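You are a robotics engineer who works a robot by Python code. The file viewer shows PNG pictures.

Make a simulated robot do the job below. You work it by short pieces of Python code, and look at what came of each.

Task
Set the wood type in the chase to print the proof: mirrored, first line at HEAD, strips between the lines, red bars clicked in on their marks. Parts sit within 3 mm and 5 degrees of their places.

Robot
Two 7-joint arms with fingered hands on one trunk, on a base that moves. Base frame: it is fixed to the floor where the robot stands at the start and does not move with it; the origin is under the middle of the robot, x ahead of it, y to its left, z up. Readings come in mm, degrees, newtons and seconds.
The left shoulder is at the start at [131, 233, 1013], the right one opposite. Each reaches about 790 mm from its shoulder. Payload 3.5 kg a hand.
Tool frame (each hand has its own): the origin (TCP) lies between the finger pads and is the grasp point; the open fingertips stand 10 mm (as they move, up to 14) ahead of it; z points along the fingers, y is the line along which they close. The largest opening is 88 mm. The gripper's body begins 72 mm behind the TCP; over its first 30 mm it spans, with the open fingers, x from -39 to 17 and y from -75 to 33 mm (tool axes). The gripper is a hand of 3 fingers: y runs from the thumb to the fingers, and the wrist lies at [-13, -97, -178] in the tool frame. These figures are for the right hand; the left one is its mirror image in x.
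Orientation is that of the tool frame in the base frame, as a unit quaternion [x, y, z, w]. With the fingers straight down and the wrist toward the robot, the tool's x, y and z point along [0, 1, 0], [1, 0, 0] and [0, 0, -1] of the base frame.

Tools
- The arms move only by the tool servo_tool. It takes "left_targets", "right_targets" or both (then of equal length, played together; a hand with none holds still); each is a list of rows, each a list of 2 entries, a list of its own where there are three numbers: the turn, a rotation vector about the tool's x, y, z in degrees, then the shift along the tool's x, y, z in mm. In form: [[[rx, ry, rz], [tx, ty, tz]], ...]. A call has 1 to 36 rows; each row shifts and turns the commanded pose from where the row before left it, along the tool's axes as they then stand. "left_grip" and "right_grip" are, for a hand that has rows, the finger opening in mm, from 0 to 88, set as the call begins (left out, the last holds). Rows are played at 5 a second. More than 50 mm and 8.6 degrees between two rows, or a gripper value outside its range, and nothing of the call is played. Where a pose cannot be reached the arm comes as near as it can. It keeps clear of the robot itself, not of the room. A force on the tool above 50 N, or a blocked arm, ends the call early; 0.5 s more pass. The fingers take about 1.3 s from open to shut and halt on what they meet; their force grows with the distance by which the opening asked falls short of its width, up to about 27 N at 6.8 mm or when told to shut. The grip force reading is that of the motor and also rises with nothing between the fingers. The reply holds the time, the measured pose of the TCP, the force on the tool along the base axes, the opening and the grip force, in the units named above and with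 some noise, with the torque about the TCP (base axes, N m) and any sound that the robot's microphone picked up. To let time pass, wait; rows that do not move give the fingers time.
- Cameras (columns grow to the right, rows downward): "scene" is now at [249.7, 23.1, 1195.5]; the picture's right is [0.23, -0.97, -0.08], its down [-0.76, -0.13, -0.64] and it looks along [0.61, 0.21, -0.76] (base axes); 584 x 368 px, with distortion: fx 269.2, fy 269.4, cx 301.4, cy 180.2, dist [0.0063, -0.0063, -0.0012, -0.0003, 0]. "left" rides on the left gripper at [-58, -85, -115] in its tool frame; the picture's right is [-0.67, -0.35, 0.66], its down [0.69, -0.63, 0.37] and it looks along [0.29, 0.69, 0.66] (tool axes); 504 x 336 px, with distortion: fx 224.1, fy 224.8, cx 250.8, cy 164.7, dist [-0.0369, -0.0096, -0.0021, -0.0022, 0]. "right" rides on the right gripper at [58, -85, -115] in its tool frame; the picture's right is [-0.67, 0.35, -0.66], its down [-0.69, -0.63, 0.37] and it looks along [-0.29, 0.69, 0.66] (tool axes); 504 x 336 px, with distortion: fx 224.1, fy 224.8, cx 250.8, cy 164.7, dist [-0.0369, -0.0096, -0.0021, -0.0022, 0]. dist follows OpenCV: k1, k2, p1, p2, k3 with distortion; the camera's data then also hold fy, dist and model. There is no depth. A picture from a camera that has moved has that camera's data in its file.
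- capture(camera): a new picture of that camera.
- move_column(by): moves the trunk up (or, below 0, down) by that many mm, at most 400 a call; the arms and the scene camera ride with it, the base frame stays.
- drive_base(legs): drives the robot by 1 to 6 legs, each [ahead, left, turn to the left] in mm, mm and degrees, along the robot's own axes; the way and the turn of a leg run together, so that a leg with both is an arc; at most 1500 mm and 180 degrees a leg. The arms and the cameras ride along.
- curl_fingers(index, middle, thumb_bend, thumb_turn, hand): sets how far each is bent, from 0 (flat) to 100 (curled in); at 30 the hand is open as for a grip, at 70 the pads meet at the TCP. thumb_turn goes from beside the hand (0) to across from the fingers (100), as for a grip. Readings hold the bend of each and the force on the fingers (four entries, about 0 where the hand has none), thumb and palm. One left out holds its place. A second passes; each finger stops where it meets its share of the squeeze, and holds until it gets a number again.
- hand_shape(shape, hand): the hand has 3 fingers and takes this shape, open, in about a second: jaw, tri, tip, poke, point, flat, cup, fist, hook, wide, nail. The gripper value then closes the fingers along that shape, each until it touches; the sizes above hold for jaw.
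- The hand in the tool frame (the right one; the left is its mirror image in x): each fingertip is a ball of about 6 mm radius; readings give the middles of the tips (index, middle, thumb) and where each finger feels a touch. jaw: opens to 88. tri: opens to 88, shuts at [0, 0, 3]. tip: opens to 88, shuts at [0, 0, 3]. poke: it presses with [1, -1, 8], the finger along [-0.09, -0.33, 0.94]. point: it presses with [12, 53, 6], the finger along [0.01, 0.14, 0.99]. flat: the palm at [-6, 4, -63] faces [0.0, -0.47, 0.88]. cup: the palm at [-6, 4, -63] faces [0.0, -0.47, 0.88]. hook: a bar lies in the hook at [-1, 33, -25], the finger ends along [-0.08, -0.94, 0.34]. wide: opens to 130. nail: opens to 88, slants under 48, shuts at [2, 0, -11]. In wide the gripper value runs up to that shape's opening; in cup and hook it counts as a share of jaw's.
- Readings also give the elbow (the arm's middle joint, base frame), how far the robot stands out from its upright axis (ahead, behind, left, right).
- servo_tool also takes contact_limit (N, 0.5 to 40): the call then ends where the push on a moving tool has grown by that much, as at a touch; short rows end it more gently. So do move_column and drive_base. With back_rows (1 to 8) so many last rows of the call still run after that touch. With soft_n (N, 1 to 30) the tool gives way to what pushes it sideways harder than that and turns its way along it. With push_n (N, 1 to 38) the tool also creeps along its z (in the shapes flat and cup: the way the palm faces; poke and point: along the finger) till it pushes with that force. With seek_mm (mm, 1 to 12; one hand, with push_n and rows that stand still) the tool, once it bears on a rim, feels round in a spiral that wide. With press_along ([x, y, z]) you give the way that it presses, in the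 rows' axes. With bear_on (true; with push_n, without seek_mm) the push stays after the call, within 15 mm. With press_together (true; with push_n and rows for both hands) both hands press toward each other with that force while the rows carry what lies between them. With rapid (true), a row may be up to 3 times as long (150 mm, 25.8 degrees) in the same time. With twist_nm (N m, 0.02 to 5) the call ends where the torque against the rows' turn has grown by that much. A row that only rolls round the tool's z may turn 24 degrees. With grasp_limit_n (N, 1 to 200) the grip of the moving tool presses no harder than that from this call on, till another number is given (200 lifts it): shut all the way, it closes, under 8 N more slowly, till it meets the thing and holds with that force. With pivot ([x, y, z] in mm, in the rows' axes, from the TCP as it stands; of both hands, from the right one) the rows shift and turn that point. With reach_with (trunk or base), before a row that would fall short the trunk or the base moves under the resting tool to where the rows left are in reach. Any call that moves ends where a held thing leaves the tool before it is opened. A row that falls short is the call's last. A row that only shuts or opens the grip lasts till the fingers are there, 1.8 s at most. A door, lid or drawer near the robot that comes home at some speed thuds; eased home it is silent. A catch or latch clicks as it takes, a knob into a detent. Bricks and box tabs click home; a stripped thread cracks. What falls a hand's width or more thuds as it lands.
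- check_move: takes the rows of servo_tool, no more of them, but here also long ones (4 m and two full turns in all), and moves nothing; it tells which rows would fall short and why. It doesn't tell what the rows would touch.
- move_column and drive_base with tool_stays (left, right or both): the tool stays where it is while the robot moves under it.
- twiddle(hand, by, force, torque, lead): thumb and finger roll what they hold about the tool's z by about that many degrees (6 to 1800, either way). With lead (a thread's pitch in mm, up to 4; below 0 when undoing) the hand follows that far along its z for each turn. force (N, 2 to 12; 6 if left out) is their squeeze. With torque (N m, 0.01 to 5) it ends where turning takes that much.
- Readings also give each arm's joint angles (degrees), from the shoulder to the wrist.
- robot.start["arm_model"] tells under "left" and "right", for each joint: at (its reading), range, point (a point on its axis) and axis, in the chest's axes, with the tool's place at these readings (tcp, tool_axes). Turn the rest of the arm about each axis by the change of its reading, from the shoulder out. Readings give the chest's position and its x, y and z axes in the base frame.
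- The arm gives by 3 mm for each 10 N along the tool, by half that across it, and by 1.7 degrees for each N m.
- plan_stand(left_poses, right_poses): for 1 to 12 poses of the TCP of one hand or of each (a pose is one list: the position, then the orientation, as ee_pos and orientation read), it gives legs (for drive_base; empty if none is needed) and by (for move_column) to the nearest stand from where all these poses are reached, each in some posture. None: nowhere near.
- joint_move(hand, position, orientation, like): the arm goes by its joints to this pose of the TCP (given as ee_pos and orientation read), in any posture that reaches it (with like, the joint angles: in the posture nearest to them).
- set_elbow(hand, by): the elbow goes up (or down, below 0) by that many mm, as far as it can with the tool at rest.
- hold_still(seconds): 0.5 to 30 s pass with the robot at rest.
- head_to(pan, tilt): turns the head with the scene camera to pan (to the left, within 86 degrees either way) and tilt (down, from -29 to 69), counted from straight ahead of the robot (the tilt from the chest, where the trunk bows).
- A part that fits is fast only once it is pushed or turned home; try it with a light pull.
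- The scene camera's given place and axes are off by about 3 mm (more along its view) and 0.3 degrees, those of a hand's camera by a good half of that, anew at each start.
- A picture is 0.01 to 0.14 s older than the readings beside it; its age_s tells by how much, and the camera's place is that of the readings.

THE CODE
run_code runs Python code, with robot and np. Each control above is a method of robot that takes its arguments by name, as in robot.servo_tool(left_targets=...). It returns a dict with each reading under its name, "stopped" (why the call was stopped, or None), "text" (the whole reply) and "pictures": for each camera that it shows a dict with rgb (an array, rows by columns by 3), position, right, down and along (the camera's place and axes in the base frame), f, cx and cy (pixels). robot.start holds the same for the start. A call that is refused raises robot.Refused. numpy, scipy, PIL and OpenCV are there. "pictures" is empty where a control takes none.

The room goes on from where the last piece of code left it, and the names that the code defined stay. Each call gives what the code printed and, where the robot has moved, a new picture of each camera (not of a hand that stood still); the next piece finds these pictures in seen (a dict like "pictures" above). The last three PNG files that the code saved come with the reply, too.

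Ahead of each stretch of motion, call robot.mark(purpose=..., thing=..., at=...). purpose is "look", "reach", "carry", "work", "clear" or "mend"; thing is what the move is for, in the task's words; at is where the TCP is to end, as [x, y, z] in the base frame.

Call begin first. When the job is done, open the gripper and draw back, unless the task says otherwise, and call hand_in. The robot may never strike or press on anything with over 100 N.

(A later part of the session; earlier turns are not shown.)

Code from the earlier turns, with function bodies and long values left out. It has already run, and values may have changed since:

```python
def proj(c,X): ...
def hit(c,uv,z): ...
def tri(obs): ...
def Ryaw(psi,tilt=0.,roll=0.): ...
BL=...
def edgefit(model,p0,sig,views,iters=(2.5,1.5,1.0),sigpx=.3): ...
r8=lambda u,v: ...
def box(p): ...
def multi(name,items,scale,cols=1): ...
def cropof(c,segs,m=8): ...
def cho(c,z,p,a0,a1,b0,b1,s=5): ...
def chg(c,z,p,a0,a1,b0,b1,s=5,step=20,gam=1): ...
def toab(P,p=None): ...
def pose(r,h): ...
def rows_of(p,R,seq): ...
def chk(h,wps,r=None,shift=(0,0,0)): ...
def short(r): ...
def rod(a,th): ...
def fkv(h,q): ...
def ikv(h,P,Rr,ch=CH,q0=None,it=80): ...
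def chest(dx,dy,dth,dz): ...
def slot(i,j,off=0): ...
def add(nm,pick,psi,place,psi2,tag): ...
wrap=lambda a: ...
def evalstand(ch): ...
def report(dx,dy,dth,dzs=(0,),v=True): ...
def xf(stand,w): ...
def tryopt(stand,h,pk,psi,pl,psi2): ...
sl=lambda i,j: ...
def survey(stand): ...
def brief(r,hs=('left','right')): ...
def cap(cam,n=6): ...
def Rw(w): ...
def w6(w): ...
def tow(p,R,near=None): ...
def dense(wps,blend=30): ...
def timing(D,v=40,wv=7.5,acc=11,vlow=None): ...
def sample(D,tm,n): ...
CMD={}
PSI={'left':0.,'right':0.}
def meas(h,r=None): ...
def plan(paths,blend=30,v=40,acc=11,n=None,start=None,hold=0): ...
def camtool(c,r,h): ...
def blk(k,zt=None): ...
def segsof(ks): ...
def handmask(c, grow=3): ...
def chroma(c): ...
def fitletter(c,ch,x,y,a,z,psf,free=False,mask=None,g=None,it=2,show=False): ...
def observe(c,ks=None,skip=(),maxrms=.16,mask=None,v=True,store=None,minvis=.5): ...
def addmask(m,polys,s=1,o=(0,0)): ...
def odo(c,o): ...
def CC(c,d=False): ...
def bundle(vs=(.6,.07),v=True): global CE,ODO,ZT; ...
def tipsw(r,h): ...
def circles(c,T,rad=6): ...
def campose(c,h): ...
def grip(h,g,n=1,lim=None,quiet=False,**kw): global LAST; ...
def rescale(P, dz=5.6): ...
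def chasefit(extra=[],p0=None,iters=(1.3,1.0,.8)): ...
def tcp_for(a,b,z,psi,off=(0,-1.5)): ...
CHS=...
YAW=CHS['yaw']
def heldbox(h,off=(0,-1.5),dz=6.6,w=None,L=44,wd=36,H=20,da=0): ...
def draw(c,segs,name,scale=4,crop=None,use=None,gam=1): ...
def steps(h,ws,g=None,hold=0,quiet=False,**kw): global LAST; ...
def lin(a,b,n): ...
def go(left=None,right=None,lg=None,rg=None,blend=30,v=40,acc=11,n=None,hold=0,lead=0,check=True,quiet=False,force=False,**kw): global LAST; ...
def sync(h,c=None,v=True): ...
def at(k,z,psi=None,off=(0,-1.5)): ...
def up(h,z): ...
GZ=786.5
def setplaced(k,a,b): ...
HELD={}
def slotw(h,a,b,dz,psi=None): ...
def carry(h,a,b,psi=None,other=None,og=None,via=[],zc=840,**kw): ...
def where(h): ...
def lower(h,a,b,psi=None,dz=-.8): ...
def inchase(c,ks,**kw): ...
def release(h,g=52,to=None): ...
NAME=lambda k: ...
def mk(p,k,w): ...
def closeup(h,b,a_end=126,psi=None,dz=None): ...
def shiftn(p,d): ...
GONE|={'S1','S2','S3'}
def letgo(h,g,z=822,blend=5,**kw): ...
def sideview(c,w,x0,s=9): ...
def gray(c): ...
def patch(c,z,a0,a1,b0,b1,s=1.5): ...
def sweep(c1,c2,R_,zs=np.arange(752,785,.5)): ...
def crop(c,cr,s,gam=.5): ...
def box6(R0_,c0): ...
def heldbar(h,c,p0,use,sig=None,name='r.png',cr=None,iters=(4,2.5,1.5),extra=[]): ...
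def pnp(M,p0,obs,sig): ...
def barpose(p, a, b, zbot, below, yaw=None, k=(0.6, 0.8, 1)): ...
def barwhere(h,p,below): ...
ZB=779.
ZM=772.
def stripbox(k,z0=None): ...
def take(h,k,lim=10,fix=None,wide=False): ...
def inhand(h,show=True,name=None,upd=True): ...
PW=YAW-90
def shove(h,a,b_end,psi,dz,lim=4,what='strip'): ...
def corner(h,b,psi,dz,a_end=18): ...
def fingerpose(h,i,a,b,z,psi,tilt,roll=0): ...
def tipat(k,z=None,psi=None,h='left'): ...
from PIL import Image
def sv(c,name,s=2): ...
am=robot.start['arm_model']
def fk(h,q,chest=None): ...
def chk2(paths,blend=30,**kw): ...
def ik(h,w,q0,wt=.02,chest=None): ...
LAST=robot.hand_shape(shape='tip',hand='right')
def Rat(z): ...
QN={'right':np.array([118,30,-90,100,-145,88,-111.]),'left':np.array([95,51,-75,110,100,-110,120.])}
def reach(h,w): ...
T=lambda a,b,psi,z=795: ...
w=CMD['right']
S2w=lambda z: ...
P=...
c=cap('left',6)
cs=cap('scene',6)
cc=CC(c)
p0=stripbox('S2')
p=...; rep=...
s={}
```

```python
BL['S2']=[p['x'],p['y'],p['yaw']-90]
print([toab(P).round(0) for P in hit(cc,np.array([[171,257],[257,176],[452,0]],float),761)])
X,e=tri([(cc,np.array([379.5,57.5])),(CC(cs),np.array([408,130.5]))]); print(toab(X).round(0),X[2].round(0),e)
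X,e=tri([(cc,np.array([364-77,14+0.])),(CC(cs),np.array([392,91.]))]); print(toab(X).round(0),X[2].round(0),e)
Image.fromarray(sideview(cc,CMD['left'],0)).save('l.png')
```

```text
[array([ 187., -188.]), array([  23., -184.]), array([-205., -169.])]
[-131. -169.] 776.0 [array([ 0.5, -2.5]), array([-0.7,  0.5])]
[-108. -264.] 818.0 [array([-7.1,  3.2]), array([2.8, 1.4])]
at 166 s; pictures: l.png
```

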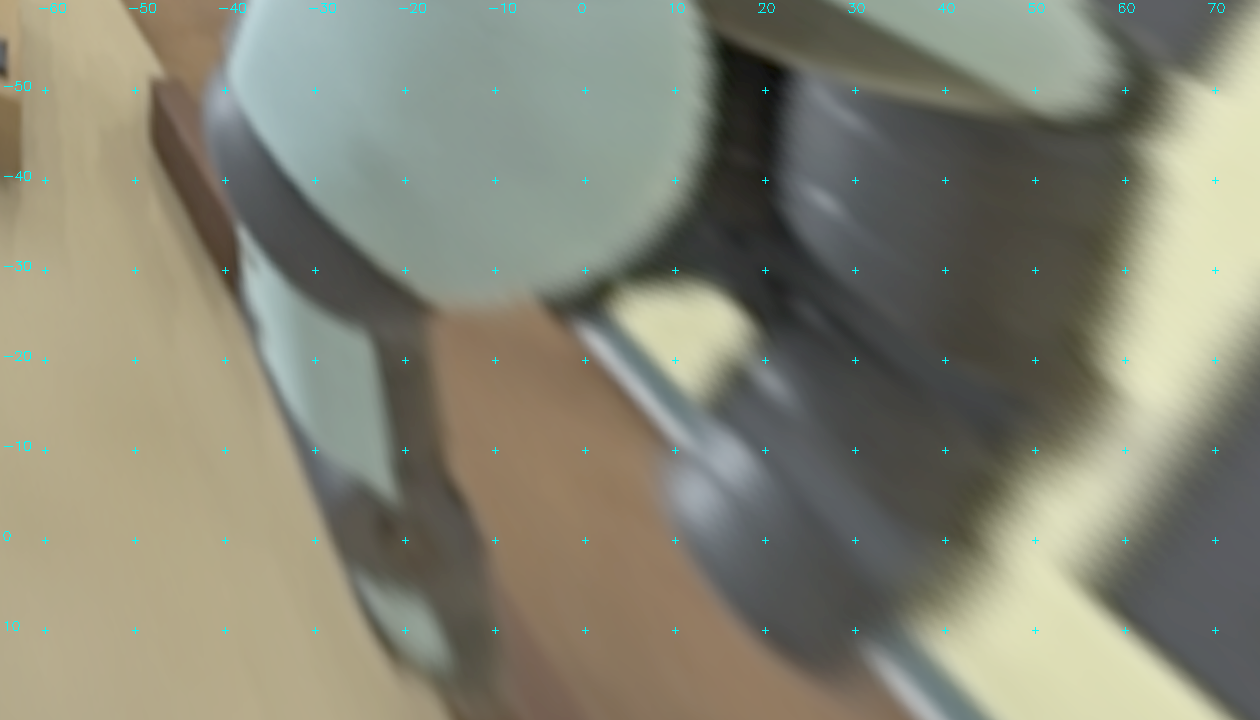

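```python
t=at('S2',787.3,YAW,off=(0,-1))
go(left=[t],v=14,acc=5,check=False); m=sync('left')
err=(np.array(t[:3])-m[:3]); print('err',err.round(2))
c=cap('left',4); draw(CC(c),{**box(stripbox('S2')),**circles(CC(c),tipsw(LAST,'left')[[0,2]])},'l.png',4,(170,60,420,300),gam=.6)
```

```text
t 167.0 stopped: None
  left [765.4 212.7 788.2] psi 8.44 tilt [ 0.1  -0.24] F [0.0, -0.3, 0.4] gap 26.3 gf 0.0 ff [0.1, 0.1, 0.0, 0.1, 0.0, 0.1] tips [[0.4, 19.1, 3.2], [7.2, -2.9, -40.0], [0.1, -20.1, 2.4]] q [94.3, 34.9, -66.1, 73.8, 73.0, -91.2, 97.4]
   rows 4
sync left [765.11 212.67 788.08   8.43   0.07  -0.13] cam-ee [-0.59 -0.06 -0.24] meas-cmd [ 0.06  2.3   0.78 -0.02  0.07 -0.13]
err [-0.06 -2.3  -0.78]
at 167 s; pictures: scene, left, l.png
```

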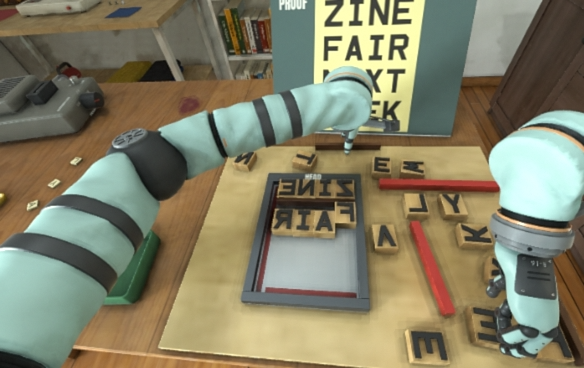

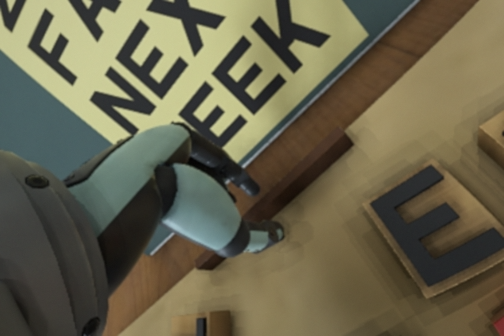

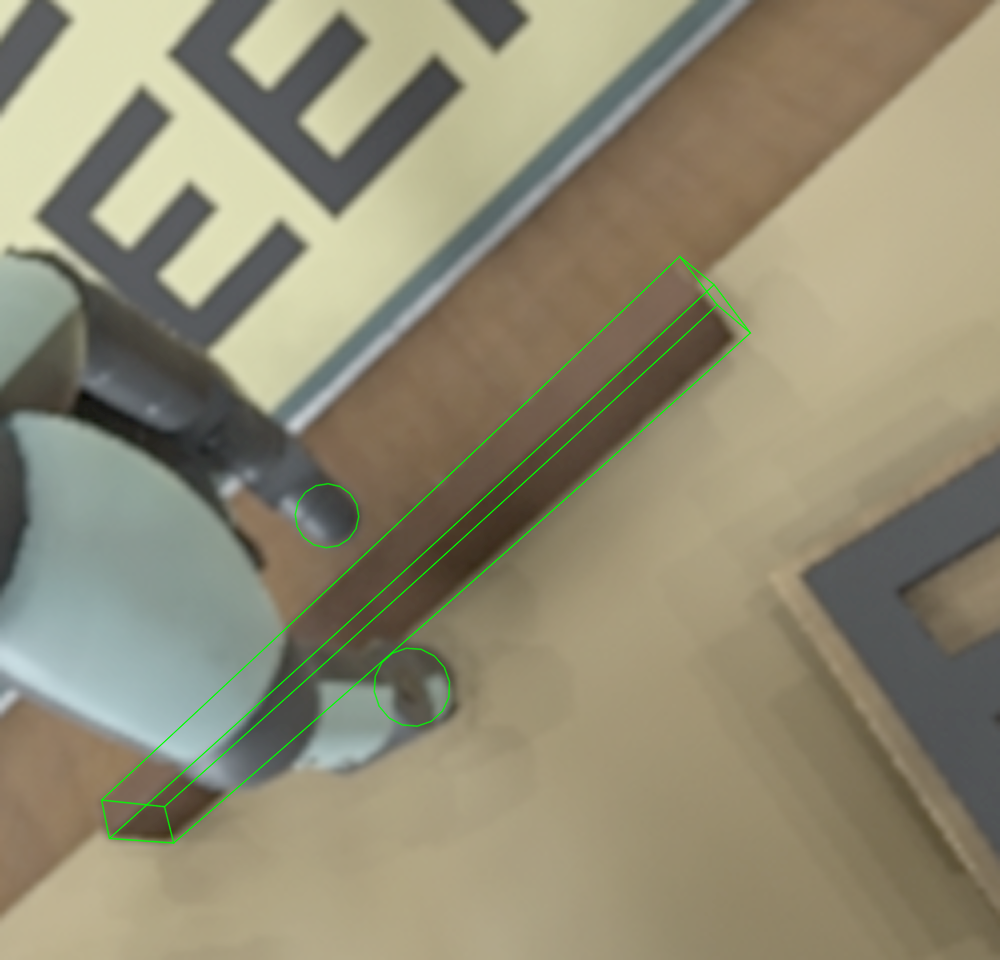

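```python
cc=CC(c)
p,rep=edgefit(box,stripbox('S2'),dict(x=2,y=2,yaw=1,L=.3,w=.05,zt=.1,zb=.5),[(cc,[('pB',.03,.45),('pB',.9,.97),('mT',.03,.4),'sT','v-11','eB','v11'])],iters=(4,2,1.2),sigpx=.6)
print({k:round(float(v),2) for k,v in p.items()},rep)
w=tow(*campose(c,'left'),near=PSI['left']); print('strip in tool',(np.array([p['x']-w[0],p['y']-w[1],0])@Rw(w)).round(2))
grip('left',0,lim=10)
c=cap('left',5); cc=CC(c)
w=tow(*campose(c,'left'),near=PSI['left']); print(w.round(2))
p2,rep=edgefit(box,p,dict(x=2,y=2,yaw=3,L=.1,w=.05,zt=.1,zb=.5),[(cc,[('pB',.03,.42),('pB',.92,.97),('mT',.03,.35),'sT','v-11','eB','v11'])],iters=(4,2,1.2),sigpx=.6)
print({k:round(float(v),2) for k,v in p2.items()},rep,(np.array([p2['x']-w[0],p2['y']-w[1],0])@Rw(w)).round(2))
draw(cc,box(p2),'l.png',5,(180,110,380,290),gam=.6)
```

```text
{'x': 764.23, 'y': 211.94, 'yaw': 98.31, 'L': 143.81, 'w': 7.99, 'zt': 789.95, 'zb': 774.64} ['0:pB n16 -0.05/0.08', '0:pB n2 +0.20/0.05', '0:mT n16 +0.04/0.28', '0:sT n2 -0.03/0.05', '0:v-11 n2 +0.17/0.00', '0:v11 n2 -0.53/0.00']
strip in tool [-0.61 -0.67  0.  ]
t 168.9 stopped: None
  left [765.8 212.2 788.4] psi 8.44 tilt [ 0.1  -0.24] F [-0.7, -0.2, -0.5] gap 4.0 gf 10.1 ff [9.3, 0.1, 0.0, 0.0, 9.3, 0.0] tips [[-1.4, 7.1, 3.3], [6.6, -3.1, -44.6], [0.3, -7.5, 2.6]] q [94.4, 34.8, -66.1, 73.6, 72.9, -91.2, 97.3]
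  >> left_mean force: [0.19, 0.04, -0.25]
  >> left_touch: [[-0.9, 4.1, 2.7], -, [0.3, -3.8, 1.8]]
  >> right_mean force: [-0.12, -0.07, -0.14]
[765.21 212.18 788.08   8.44   0.06  -0.13]
{'x': 765.17, 'y': 212.13, 'yaw': 95.26, 'L': 143.8, 'w': 7.99, 'zt': 789.97, 'zb': 773.44} ['0:pB n16 -0.01/0.09', '0:pB n2 -0.11/0.05', '0:mT n12 -0.15/0.22', '0:sT n2 +0.06/0.25', '0:v-11 n2 +0.13/0.05', '0:eB n1 +0.86/0.00', '0:v11 n1 +0.24/0.00'] [-0.05 -0.04  0.  ]
at 169 s; pictures: scene, left, l.png
```

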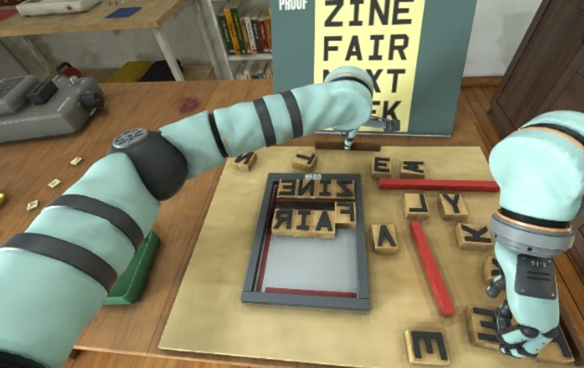

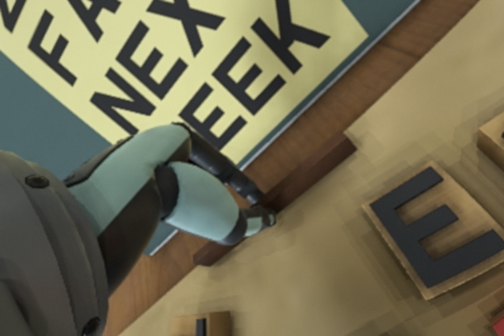

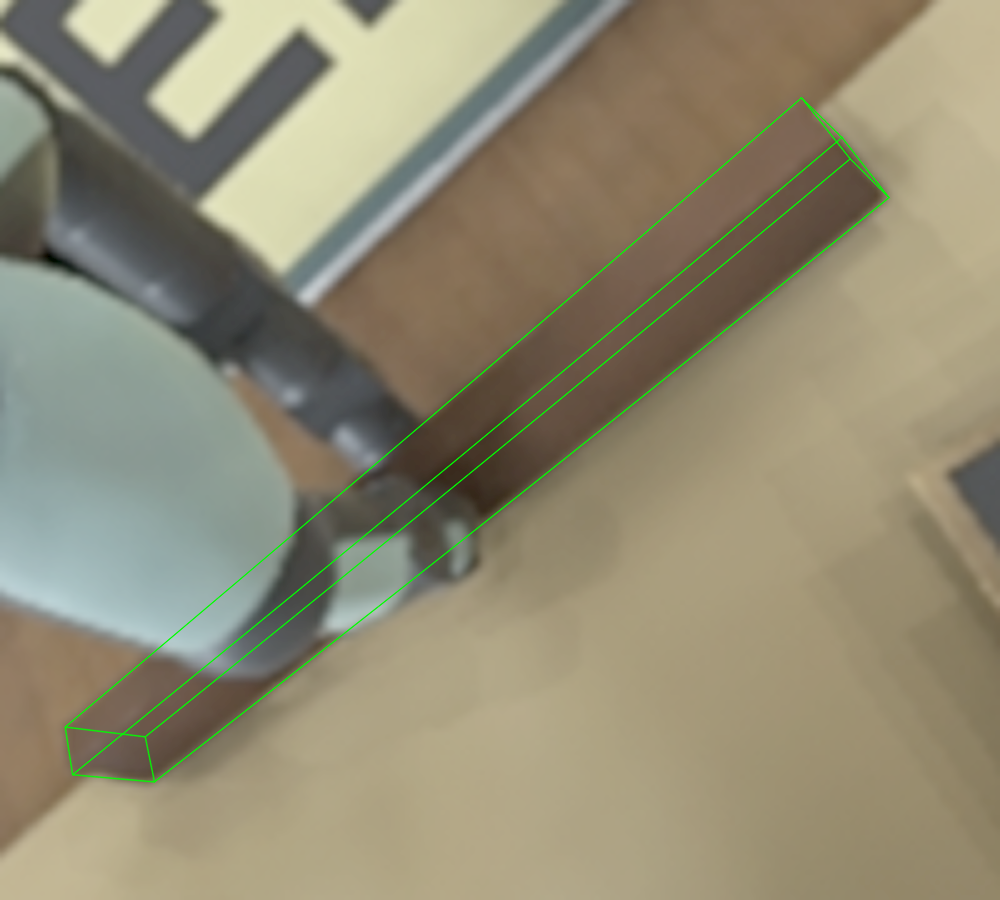

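```python
sync('left',c); HELD['left']=dict(k='S2',off=(0,0),hz=CMD['left'][2]-ZM); GONE.add('S2')
t=slotw('left',77,146,24,YAW+3.2); mk('carry','S2',slotw('left',72.5,146,0,YAW+3.2))
go(left=[up('left',846),(t[0],t[1],846,t[3]),t],blend=26); sync('left')
c=cap('left',6)
ph=heldbar('left',c,dict(x=0,y=0,z=6,rx=0,ry=0,rz=3.2,L=144,w=8,h=16),[('L-+',.03,.42),('L-+',.92,.97),('L+-',.03,.35),'W--','H--','W++','H+-'],name='l.png')
```

```text
sync left [765.5  212.19 788.24   8.44   0.06  -0.13] cam-ee [-0.59 -0.02 -0.32] meas-cmd [ 0.4  -0.48  0.16  0.02 -0.01  0.01]
t 171.7 stopped: None
  left [499.5 240.1 818.3] psi 11.61 tilt [-0.02  0.16] F [-1.1, 0.3, -0.5] gap 3.0 gf 9.6 ff [9.3, 0.1, 0.0, 0.1, 9.2, 0.1] tips [[-1.4, 7.1, 3.3], [6.5, -2.0, -48.5], [0.3, -7.5, 2.6]] q [106.7, 53.3, -82.7, 140.0, 100.5, -123.9, 164.8]
  >> left_touch: [[-0.6, 4.1, 3.4], -, [0.7, -4.0, 2.7]]
   rows 12
sync left [499.39 239.93 818.72  11.61  -0.06   0.15] cam-ee [-0.22 -0.35  0.84] meas-cmd [-0.08 -0.15 -0.52 -0.04 -0.06  0.15]
{'x': -0.42, 'y': -0.04, 'z': 6.67, 'rx': 0.65, 'ry': -0.98, 'rz': 2.48, 'L': 144.0, 'w': 8.0, 'h': 16.0} ['0:L-+ n16 +0.00/0.13', '0:L-+ n2 +0.02/0.15', '0:L+- n14 +0.00/0.39', '0:W-- n2 +0.00/0.16', '0:H-- n2 -0.03/0.18', '0:W++ n1 -0.71/0.00', '0:H+- n2 -0.25/0.10']
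at 172 s; pictures: scene, left, l.png
```

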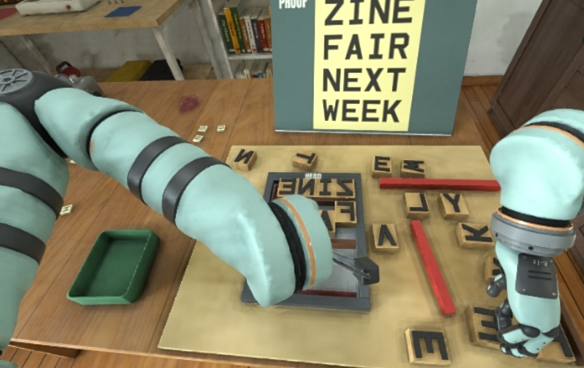

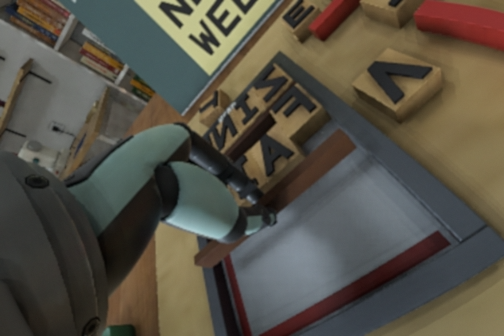

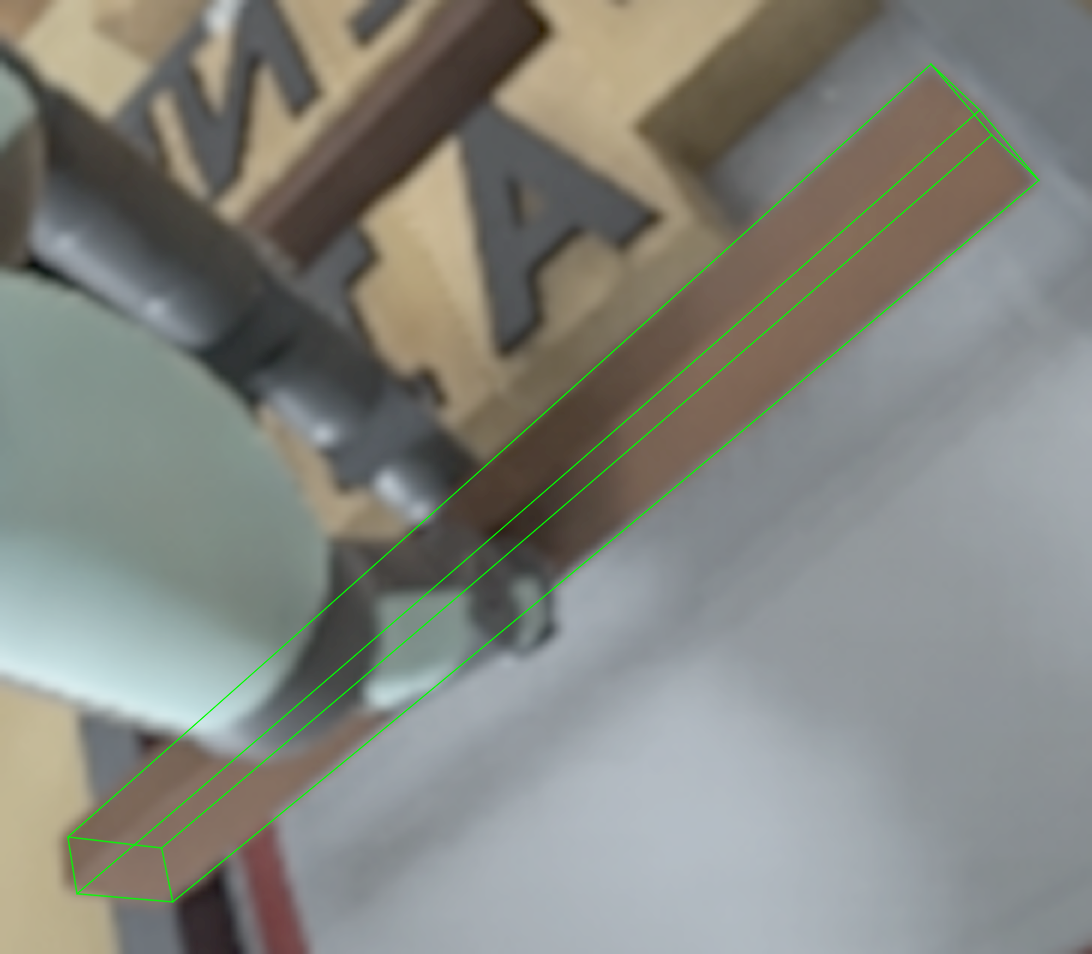

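```python
PS=YAW+2.9; HELD['left']['off']=(-.2,0)
ab=lower('left',75.5,145.5,PS,dz=1.2)
assert abs(LAST['left_ft_force'][2])<3
A2=slotw('left',70.5,145.5,.6,PS)
steps('left',lin(CMD['left'],A2,5),contact_limit=2); sync('left'); ab=where('left')
c=cap('left',5)
ph=heldbar('left',c,dict(x=0,y=0,z=6.4,rx=0,ry=0,rz=3,L=144,w=8,h=16),[('L-+',.03,.42),('L-+',.92,.97),('L+-',.03,.35),'W--','H--','W++','H+-'],name='l.png')
```

```text
t 172.8 stopped: None
  left [499.5 240.  796.1] psi 11.61 tilt [0.06 0.25] F [0.1, -0.2, -0.4] gap 3.0 gf 10.0 ff [9.1, 0.0, 0.0, 0.0, 9.2, 0.0] tips [[-1.4, 7.1, 3.3], [6.5, -2.0, -48.5], [0.3, -7.5, 2.6]] q [102.6, 51.7, -83.4, 139.3, 96.7, -125.2, 165.6]
  >> left_touch: [[-1.8, 3.9, 2.8], -, [0.0, -4.3, 3.3]]
   rows 4
sync left [499.69 239.93 796.44  11.65  -0.03   0.14] cam-ee [ 0.38 -0.14  0.69] meas-cmd [-0.45  1.07  0.    0.3  -0.03  0.14]
block a,b [ 76.62 145.79] over bed 1.2 yaw 3.2
t 174.3 stopped: stopped in row 5 (left hand): the force on the tool changed by as much as was asked; the commanded pose now lies on the row's line, as far along as the tool got
  left [501.2 235.9 796.8] psi 11.20 tilt [ 0.09 -0.07] F [0.3, 0.0, -0.3] gap 2.8 gf 9.9 ff [9.2, 0.0, 0.1, 0.0, 9.0, 0.1] tips [[-1.4, 7.1, 3.3], [6.5, -2.0, -48.5], [0.3, -7.5, 2.6]] q [102.5, 51.3, -83.1, 138.8, 96.3, -124.8, 164.8]
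  >> left_touch: [[-0.9, 3.6, 2.7], -, [-0.3, -4.4, 3.1]]
sync left [501.64 235.76 796.24  11.26   0.08  -0.11] cam-ee [ 0.88 -0.28 -1.13] meas-cmd [ 0.76  1.85  0.4  -0.09  0.08 -0.11]
block a,b [ 72.21 144.47] over bed 1.0 yaw 2.81
{'x': -0.08, 'y': -0.17, 'z': 6.09, 'rx': 0.53, 'ry': -0.64, 'rz': 2.63, 'L': 144.0, 'w': 8.01, 'h': 16.0} ['0:L-+ n16 +0.01/0.11', '0:L-+ n2 -0.02/0.15', '0:L+- n14 -0.01/0.17', '0:W-- n2 +0.17/0.36', '0:H-- n2 +0.12/0.26', '0:W++ n1 -0.09/0.00', '0:H+- n2 -0.07/0.23']
at 174 s; pictures: scene, left, l.png
```

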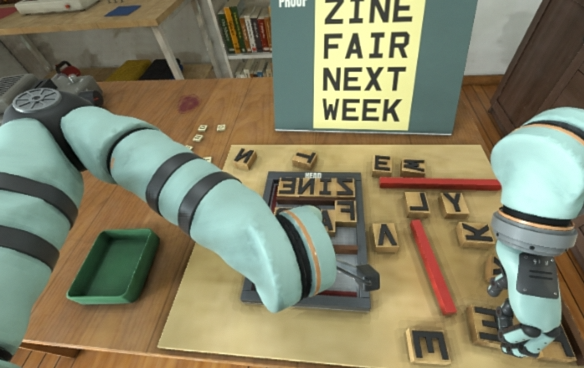

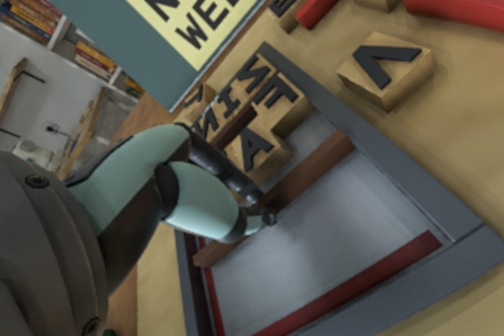

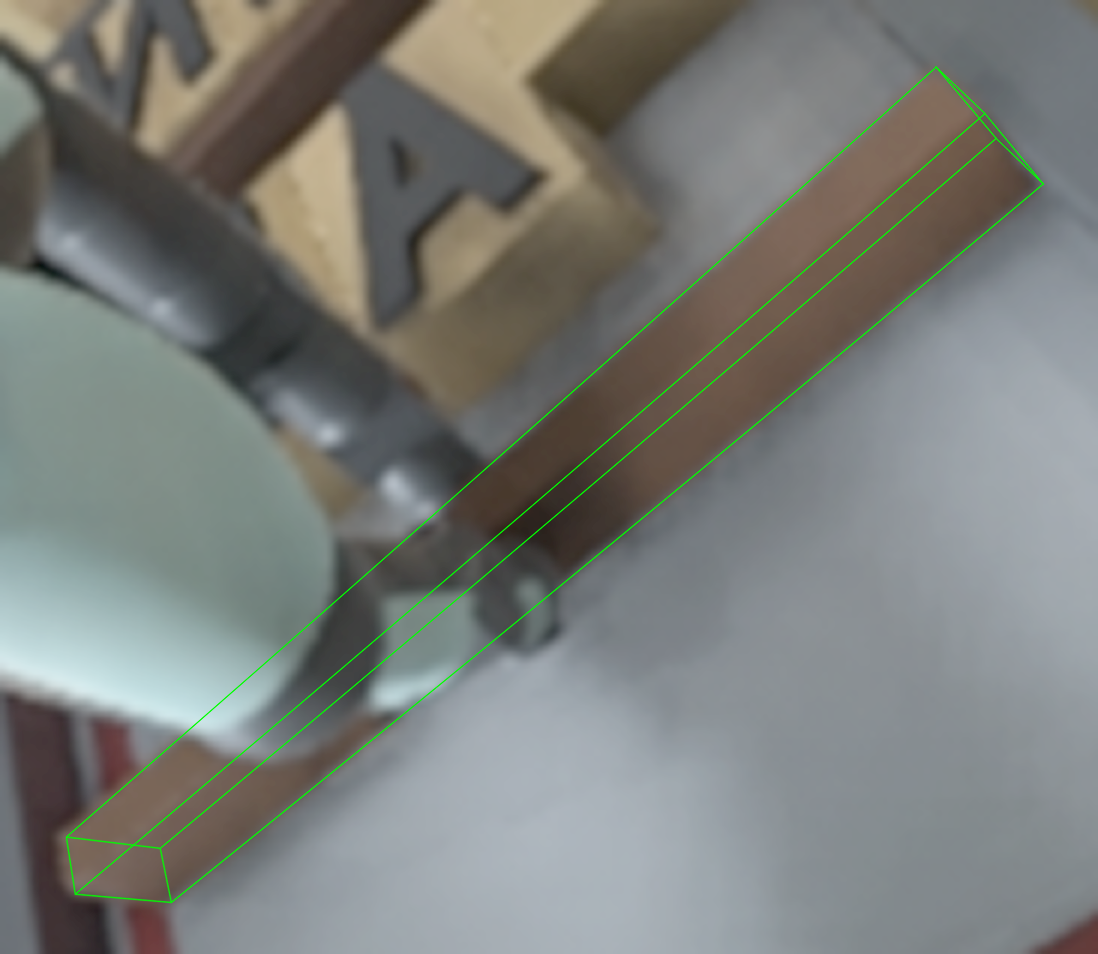

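```python
w=CMD['left']
steps('left',[(w[0],w[1],w[2]-.9,w[3]),(w[0],w[1],w[2]-1.7,w[3])],hold=2); sync('left'); ab=where('left'); setplaced('S2',*ab)
release('left',15.5)
def Nw(z): 
    x,y,a=BL['N2']; psi=a-90; R=Ryaw(psi); P=np.array([x,y,0])+R[:,1]*1.2+R[:,0]*.4; return (P[0],P[1],z,psi)
go(left=[up('left',815)],v=14,acc=6,check=False,quiet=True)
mk('reach','N2',Nw(GZ))
go(left=[up('left',842),Nw(845),Nw(818)],lg=50,blend=24); sync('left')
c=cap('left',5); s={}; observe(c,['N2','T'],store=s)
draw(CC(c),{**segsof(['N2']),**circles(CC(c),tipsw(LAST,'left')[[0,2]])},'l.png',4,(180,80,410,320),gam=.7)
cs=cap('scene',6); inchase(cs,['Z','I1','N1','E1','F','A','I2','R'])
Image.fromarray(chg(CC(cs),ZB+18,CHS,-20,180,-20,240,4)).save('s.png')
```

```text
t 175.1 stopped: None
  left [500.7 236.  793.8] psi 11.20 tilt [-0.07 -0.09] F [0.4, 2.3, 1.9] gap 2.8 gf 10.4 ff [9.5, 0.1, 0.1, 0.0, 9.3, 0.1] tips [[-1.4, 7.1, 3.3], [6.5, -2.0, -48.5], [0.3, -7.5, 2.6]] q [102.5, 51.0, -83.4, 138.8, 96.2, -124.9, 165.3]
  >> left_mean force: [-0.52, 2.66, 1.57]
  >> left_touch: [[-1.5, 4.1, 2.2], -, [-0.1, -3.7, 3.2]]
  >> right_mean force: [-0.07, -0.16, -0.12]
sync left [500.08 236.   794.08  11.24   0.08  -0.02] cam-ee [-1.24 -0.01  0.57] meas-cmd [-1.56  0.23 -0.45 -0.01  0.08 -0.02]
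block a,b [ 72.67 145.98] over bed -1.16 yaw 2.79
t 181.9 stopped: None
  left [686.8 423.8 819.2] psi -95.84 tilt [0.01 0.11] F [1.1, 0.2, 0.9] gap 49.2 gf 0.0 ff [0.0, 0.0, 0.0, 0.0, 0.1, 0.1] tips [[0.8, 31.3, 3.0], [6.6, -3.5, -40.1], [0.2, -32.1, 2.7]] q [80.4, 60.4, -44.7, 62.9, 147.1, -108.6, -41.9]
   rows 18
sync left [686.59 423.67 818.98 -95.86   0.11   0.12] cam-ee [-0.42 -0.26 -0.44] meas-cmd [ 1.22 -1.81  0.98 -0.1   0.11  0.12]
N2:[-0.6, 0.2, 0.3] 0.18 BAD | T:[-0.2, -1.3, -3.2] 0.93 BAD | 
{'Z': ([18.6, 22.6], -0.3), 'I1': ([54.4, 22.6], 0.1), 'N1': ([90.5, 22.7], -0.3), 'E1': ([126.7, 22.4], 0.7), 'F': ([18.0, 75.4], 1.4), 'A': ([53.7, 95.5], 0.3), 'I2': ([89.6, 94.3], 0.6), 'R': ([125.6, 93.8], -1.0)} not fitted: []
at 182 s; pictures: scene, left, l.png, s.png
```

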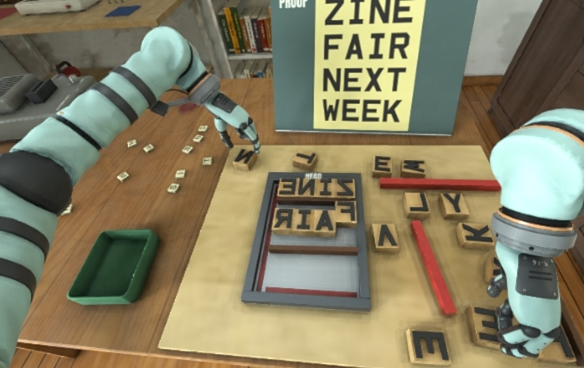

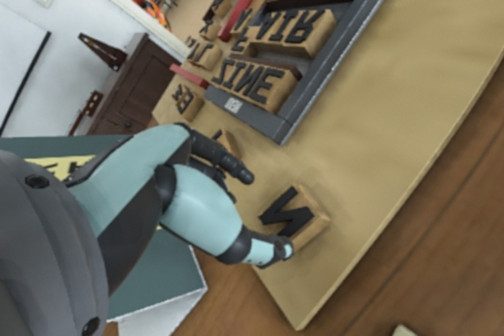

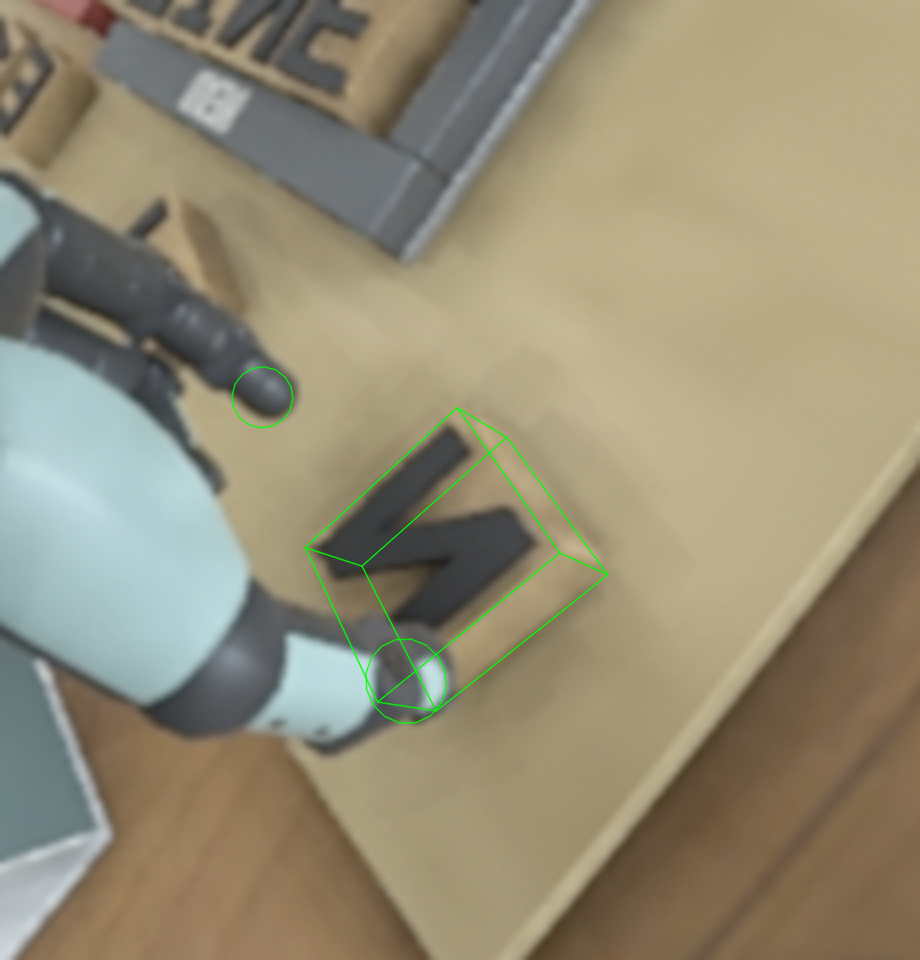

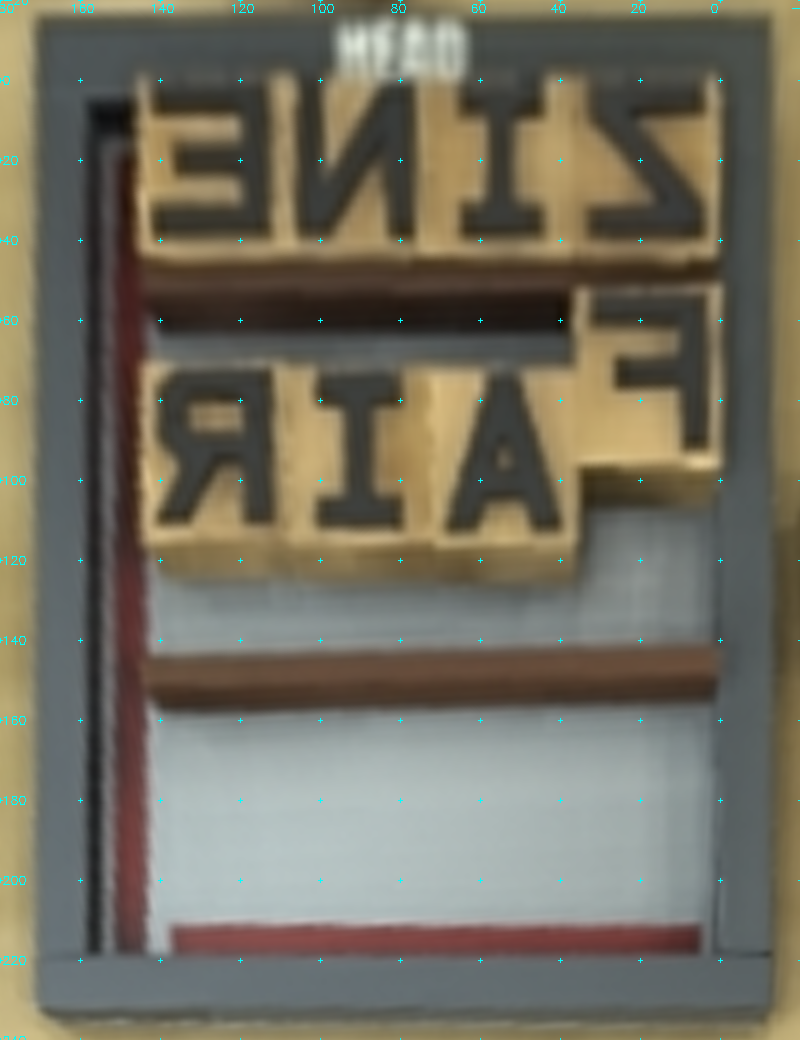

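```python
BL['N2'][0]-=.5; BL['N2'][1]+=.2
go(left=[Nw(GZ)],v=14,acc=5,check=False); sync('left')
take('left','N2',wide=True)
carry('left',80,178,PW)
c=inhand('left'); where('left')
```

```text
t 183.8 stopped: None
  left [683.8 426.8 786.7] psi -95.73 tilt [0.01 0.11] F [1.8, -0.3, 0.1] gap 49.2 gf 0.0 ff [0.1, 0.1, 0.1, 0.0, 0.0, 0.0] tips [[0.8, 31.3, 3.0], [6.6, -3.5, -40.1], [0.2, -32.1, 2.7]] q [76.6, 59.2, -43.8, 62.9, 143.9, -105.6, -45.4]
   rows 5
sync left [684.08 426.36 786.71 -95.76   0.17   0.18] cam-ee [ 0.56 -0.87  0.03] meas-cmd [-0.79  0.69  0.21 -0.    0.17  0.18]
t 185.5 stopped: None
  left [683.7 426.7 786.8] psi -95.73 tilt [0.01 0.11] F [-0.4, -0.5, 0.9] gap 29.8 gf 9.7 ff [9.8, 0.1, 0.0, 0.0, 9.5, 0.0] tips [[-0.7, 20.8, 4.4], [7.0, -3.2, -45.1], [0.2, -22.1, 3.4]] q [76.6, 59.2, -43.8, 62.9, 143.9, -105.6, -45.4]
  >> left_mean force: [-0.04, -0.11, 0.02]
  >> left_touch: [[-1.4, 18.1, 2.6], -, [-0.1, -18.4, 2.8]]
  >> right_mean force: [-0.02, 0.02, 0.06]
held {'k': 'N2', 'off': (0.4560893350804179, -0.6500000000000004), 'hz': 14.713689482377504, 'wide': True} was at y -0.6
t 188.3 stopped: None
  left [466.1 235.4 820.9] psi -81.74 tilt [-0.33 -0.25] F [-0.9, 1.1, -0.2] gap 29.8 gf 10.0 ff [9.6, 0.0, 0.0, 0.0, 9.6, 0.0] tips [[-0.7, 20.8, 4.4], [6.9, -1.7, -50.6], [-1.0, -23.6, 2.9]] q [74.3, 69.1, -49.5, 135.2, 106.5, -69.9, 18.5]
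  >> left_touch: [[-0.7, 17.0, 3.8], -, [-0.9, -19.5, 3.1]]
   rows 12
sync left [466.32 235.57 821.25 -81.76  -0.28  -0.22] cam-ee [0.43 0.35 0.69] meas-cmd [-0.7  -2.06  0.53 -0.21 -0.28 -0.22]
in hand: off [0.34 0.61] was [ 0.46 -0.65] yaw 1.05 ['0:mB n6 -0.23/0.09', '0:mT n7 +0.19/0.12', '0:sB n3 -0.16/0.09', '0:sT n4 +0.05/0.09']
block a,b [ 77.44 179.05] over bed 27.53 yaw 89.79
at 188 s; pictures: scene, left, l.png
```

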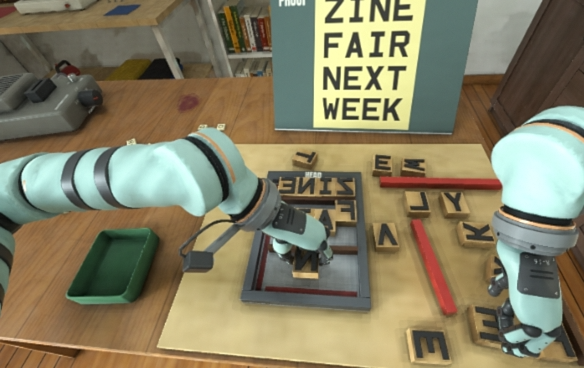

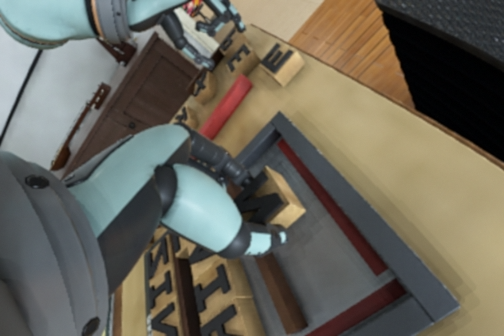

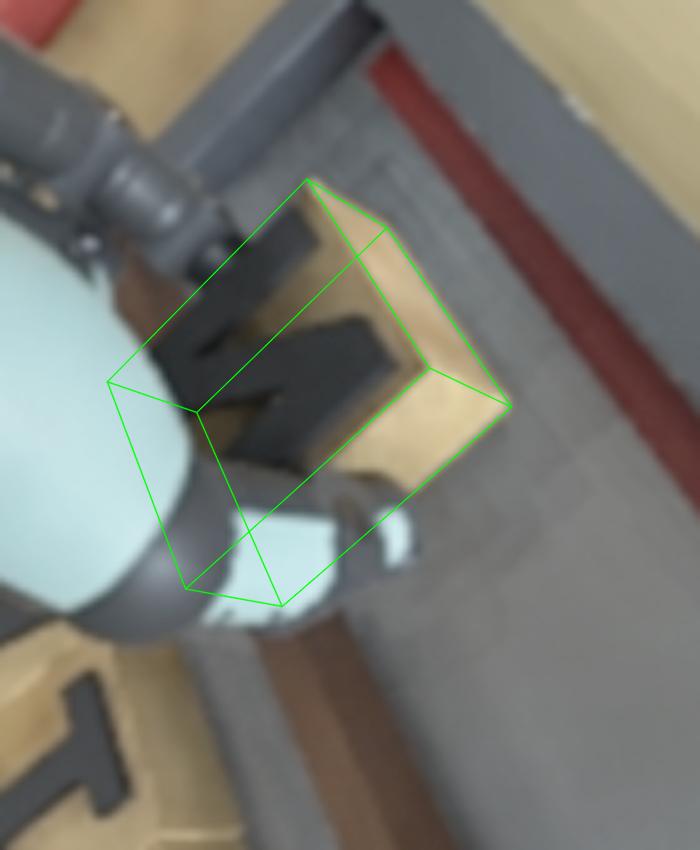

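```python
PN=PW-.9
ab=lower('left',80,177.5,PN,dz=1)
assert LAST['left_ft_force'][2]<5
ab=shove('left',80,126.6,PN,1.0)
c=cap('left',4); sv(c,'l.png',3)
```

```text
t 189.3 stopped: None
  left [469.1 238.1 795.6] psi -82.32 tilt [0.11 0.12] F [0.2, 0.2, -0.8] gap 29.8 gf 10.0 ff [9.6, 0.0, 0.0, 0.1, 9.6, 0.0] tips [[-0.7, 20.8, 4.4], [6.9, -1.7, -50.6], [-1.0, -23.6, 2.9]] q [70.8, 68.0, -51.0, 134.4, 102.3, -68.8, 16.0]
  >> left_touch: [[-1.1, 17.5, 3.4], -, [-0.9, -19.1, 3.1]]
   rows 4
sync left [469.   238.47 795.36 -82.29   0.14   0.13] cam-ee [-0.2   0.74 -0.48] meas-cmd [1.53 0.13 0.65 0.16 0.14 0.13]
block a,b [ 79.9  175.97] over bed 1.65 yaw 89.26
block a,b [ 79.9  175.97] over bed 1.65 yaw 89.26
t 193.7 stopped: stopped in row 19 (left hand): the force on the tool changed by as much as was asked; the commanded pose now lies on the row's line, as far along as the tool got
  left [518.  247.3 794.2] psi -82.32 tilt [0.1  0.24] F [-1.3, -0.8, 0.1] gap 29.8 gf 10.1 ff [10.0, 0.1, 0.0, 0.0, 9.9, 0.2] tips [[-0.8, 20.0, 3.2], [6.9, -1.7, -50.6], [-2.1, -22.9, 2.9]] q [72.1, 66.2, -50.5, 123.6, 108.6, -69.9, 5.9]
  >> left_touch: [[-1.1, 16.1, 3.9], -, [-1.8, -19.5, 3.1]]
sync left [518.3  247.   793.74 -82.26   0.3    0.13] cam-ee [ 0.61 -0.6  -0.91] meas-cmd [-3.47  0.59 -0.97  0.19  0.3   0.13]
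block a,b [ 81.1  125.95] over bed 0.03 yaw 89.29
at 194 s; pictures: scene, left, l.png
```

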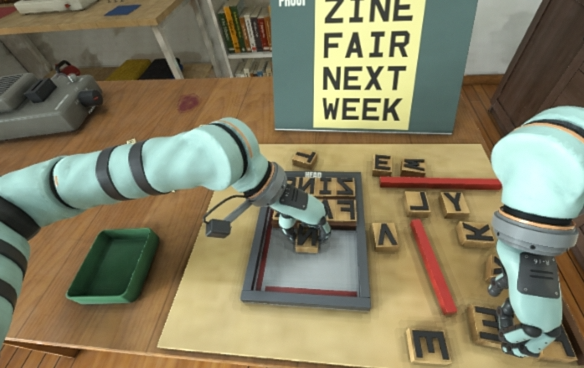

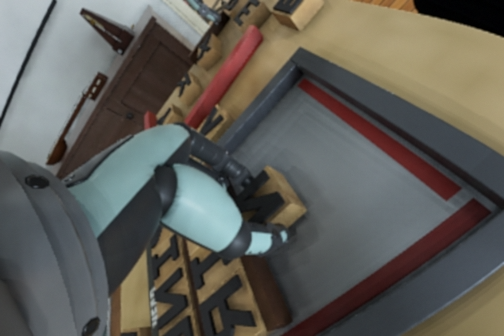

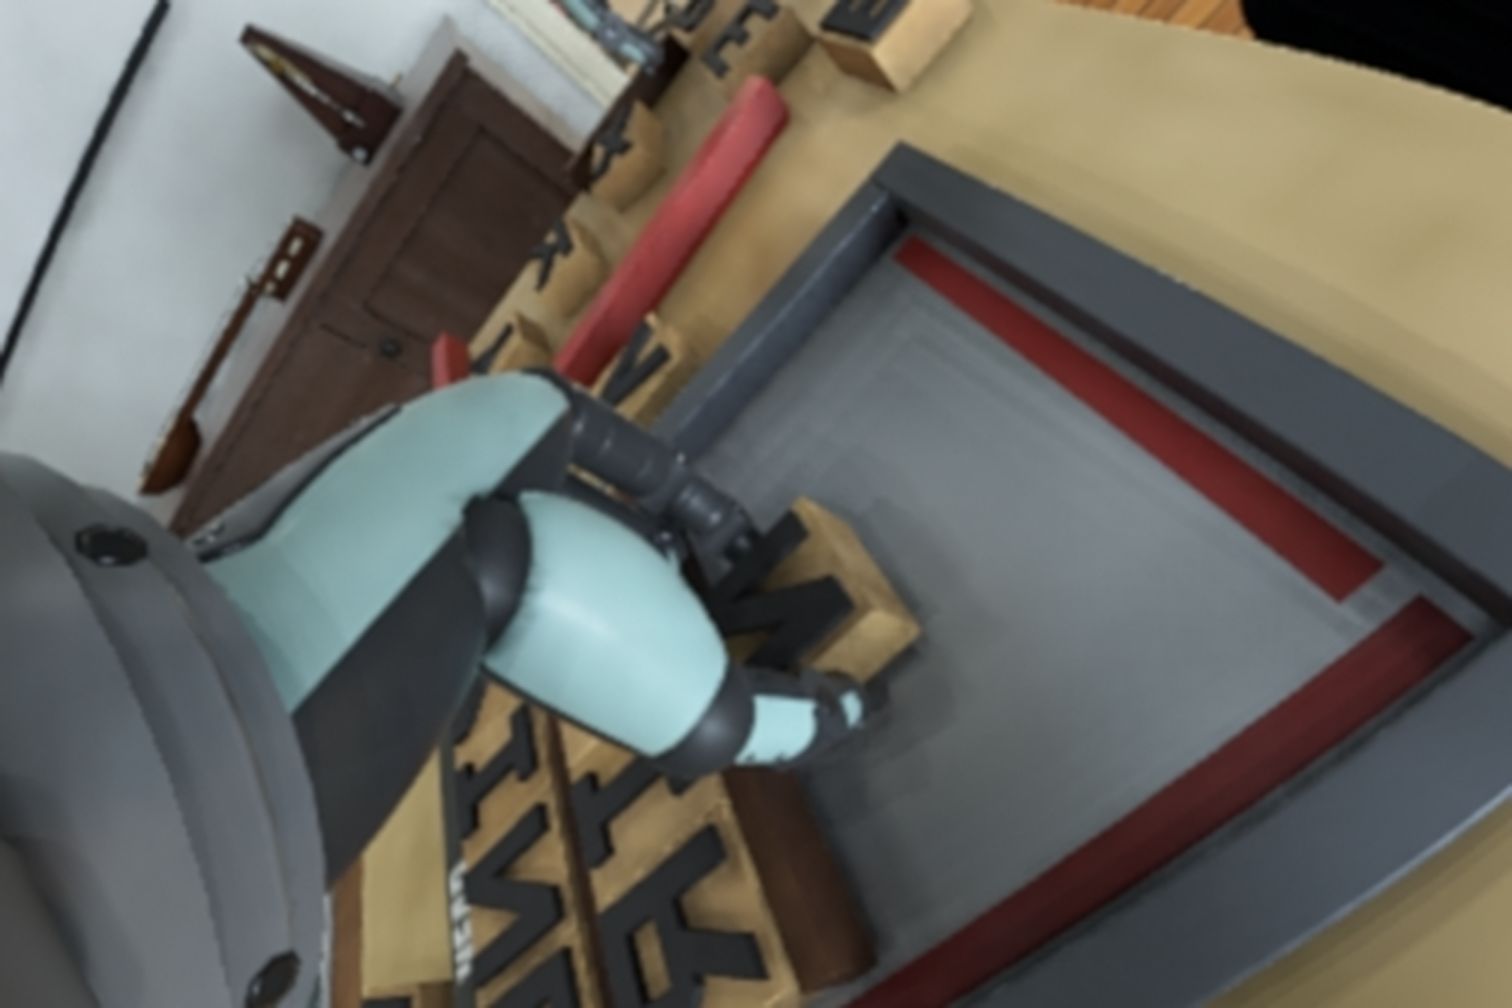

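```python
A1=slotw('left',70,127.8,.8,PN); A2=slotw('left',46,127.8,.6,PN); A3=slotw('left',38,127.3,-.5,PN); mk('carry','N2',A3)
go(left=[A1,A2,A3],blend=4,v=12,acc=4,check=False); sync('left'); ab=where('left'); setplaced('N2',*ab)
assert ab[0]>35.5 and np.abs(LAST['left_ft_force']).max()<8
release('left',42.5)
mk('reach','T',tipat('T',GZ))
go(left=[up('left',842),tipat('T',846),tipat('T',820)],blend=24); sync('left')
cs=cap('scene',6); inchase(cs,['Z','I1','N1','E1','F','A','I2','R','N2'])
Image.fromarray(chg(CC(cs),ZB+18,CHS,-20,180,-20,240,4)).save('s.png')
c=cap('right',5); s={}; observe(c,['E4','X','P'],store=s)
draw(CC(c),{**segsof(['E4']),**circles(CC(c),tipsw(LAST,'right')[[0,2]])},'r.png',4,(100,80,330,320),gam=.7)
```

```text
t 195.3 stopped: None
  left [524.1 203.  793.4] psi -82.32 tilt [-0.21 -0.36] F [-0.5, -0.4, 1.0] gap 29.3 gf 10.1 ff [9.9, 0.1, 0.0, 0.0, 10.2, 0.1] tips [[-1.1, 21.1, 4.4], [6.9, -1.7, -50.6], [0.2, -22.8, 3.0]] q [76.6, 58.4, -53.8, 120.4, 104.7, -71.0, 11.9]
  >> left_touch: [[-1.0, 16.6, 4.4], -, [-0.7, -19.3, 3.2]]
   rows 6
sync left [523.65 203.28 793.94 -82.35  -0.21  -0.33] cam-ee [-0.89  0.55  1.08] meas-cmd [ 0.35 -0.9   0.73  0.1  -0.21 -0.33]
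block a,b [ 37.06 127.08] over bed 0.23 yaw 89.2
t 198.9 stopped: None
  left [705.1 293.7 820.3] psi -101.36 tilt [-0.23  0.02] F [-0.7, 0.2, -0.1] gap 42.7 gf 0.0 ff [0.0, 0.0, 0.0, 0.0, 0.0, 0.0] tips [[-0.6, 27.3, 3.2], [7.5, -2.4, -40.9], [-0.7, -28.4, 3.0]] q [89.0, 45.6, -49.3, 59.0, 141.4, -104.7, -38.2]
   rows 10
sync left [ 704.19  293.83  820.2  -101.43   -0.19    0.03] cam-ee [-1.81  0.25 -0.19] meas-cmd [-0.62 -0.18  0.2  -0.46 -0.19  0.03]
{'Z': ([18.4, 22.9], -1.0), 'I1': ([54.5, 22.4], -0.1), 'N1': ([90.5, 22.7], -0.8), 'E1': ([126.6, 22.5], 0.3), 'F': ([18.1, 74.9], 0.8), 'N2': ([37.2, 126.4], -0.5)} not fitted: ['A', 'I2', 'R']
E4:[1.6, -0.5, 0.1] 0.20 BAD | X:[1.1, -0.4, 0.1] 0.10 | P:[1.5, 0.3, 1.4] 0.13 |
at 199 s; pictures: scene, left, s.png, r.png
```

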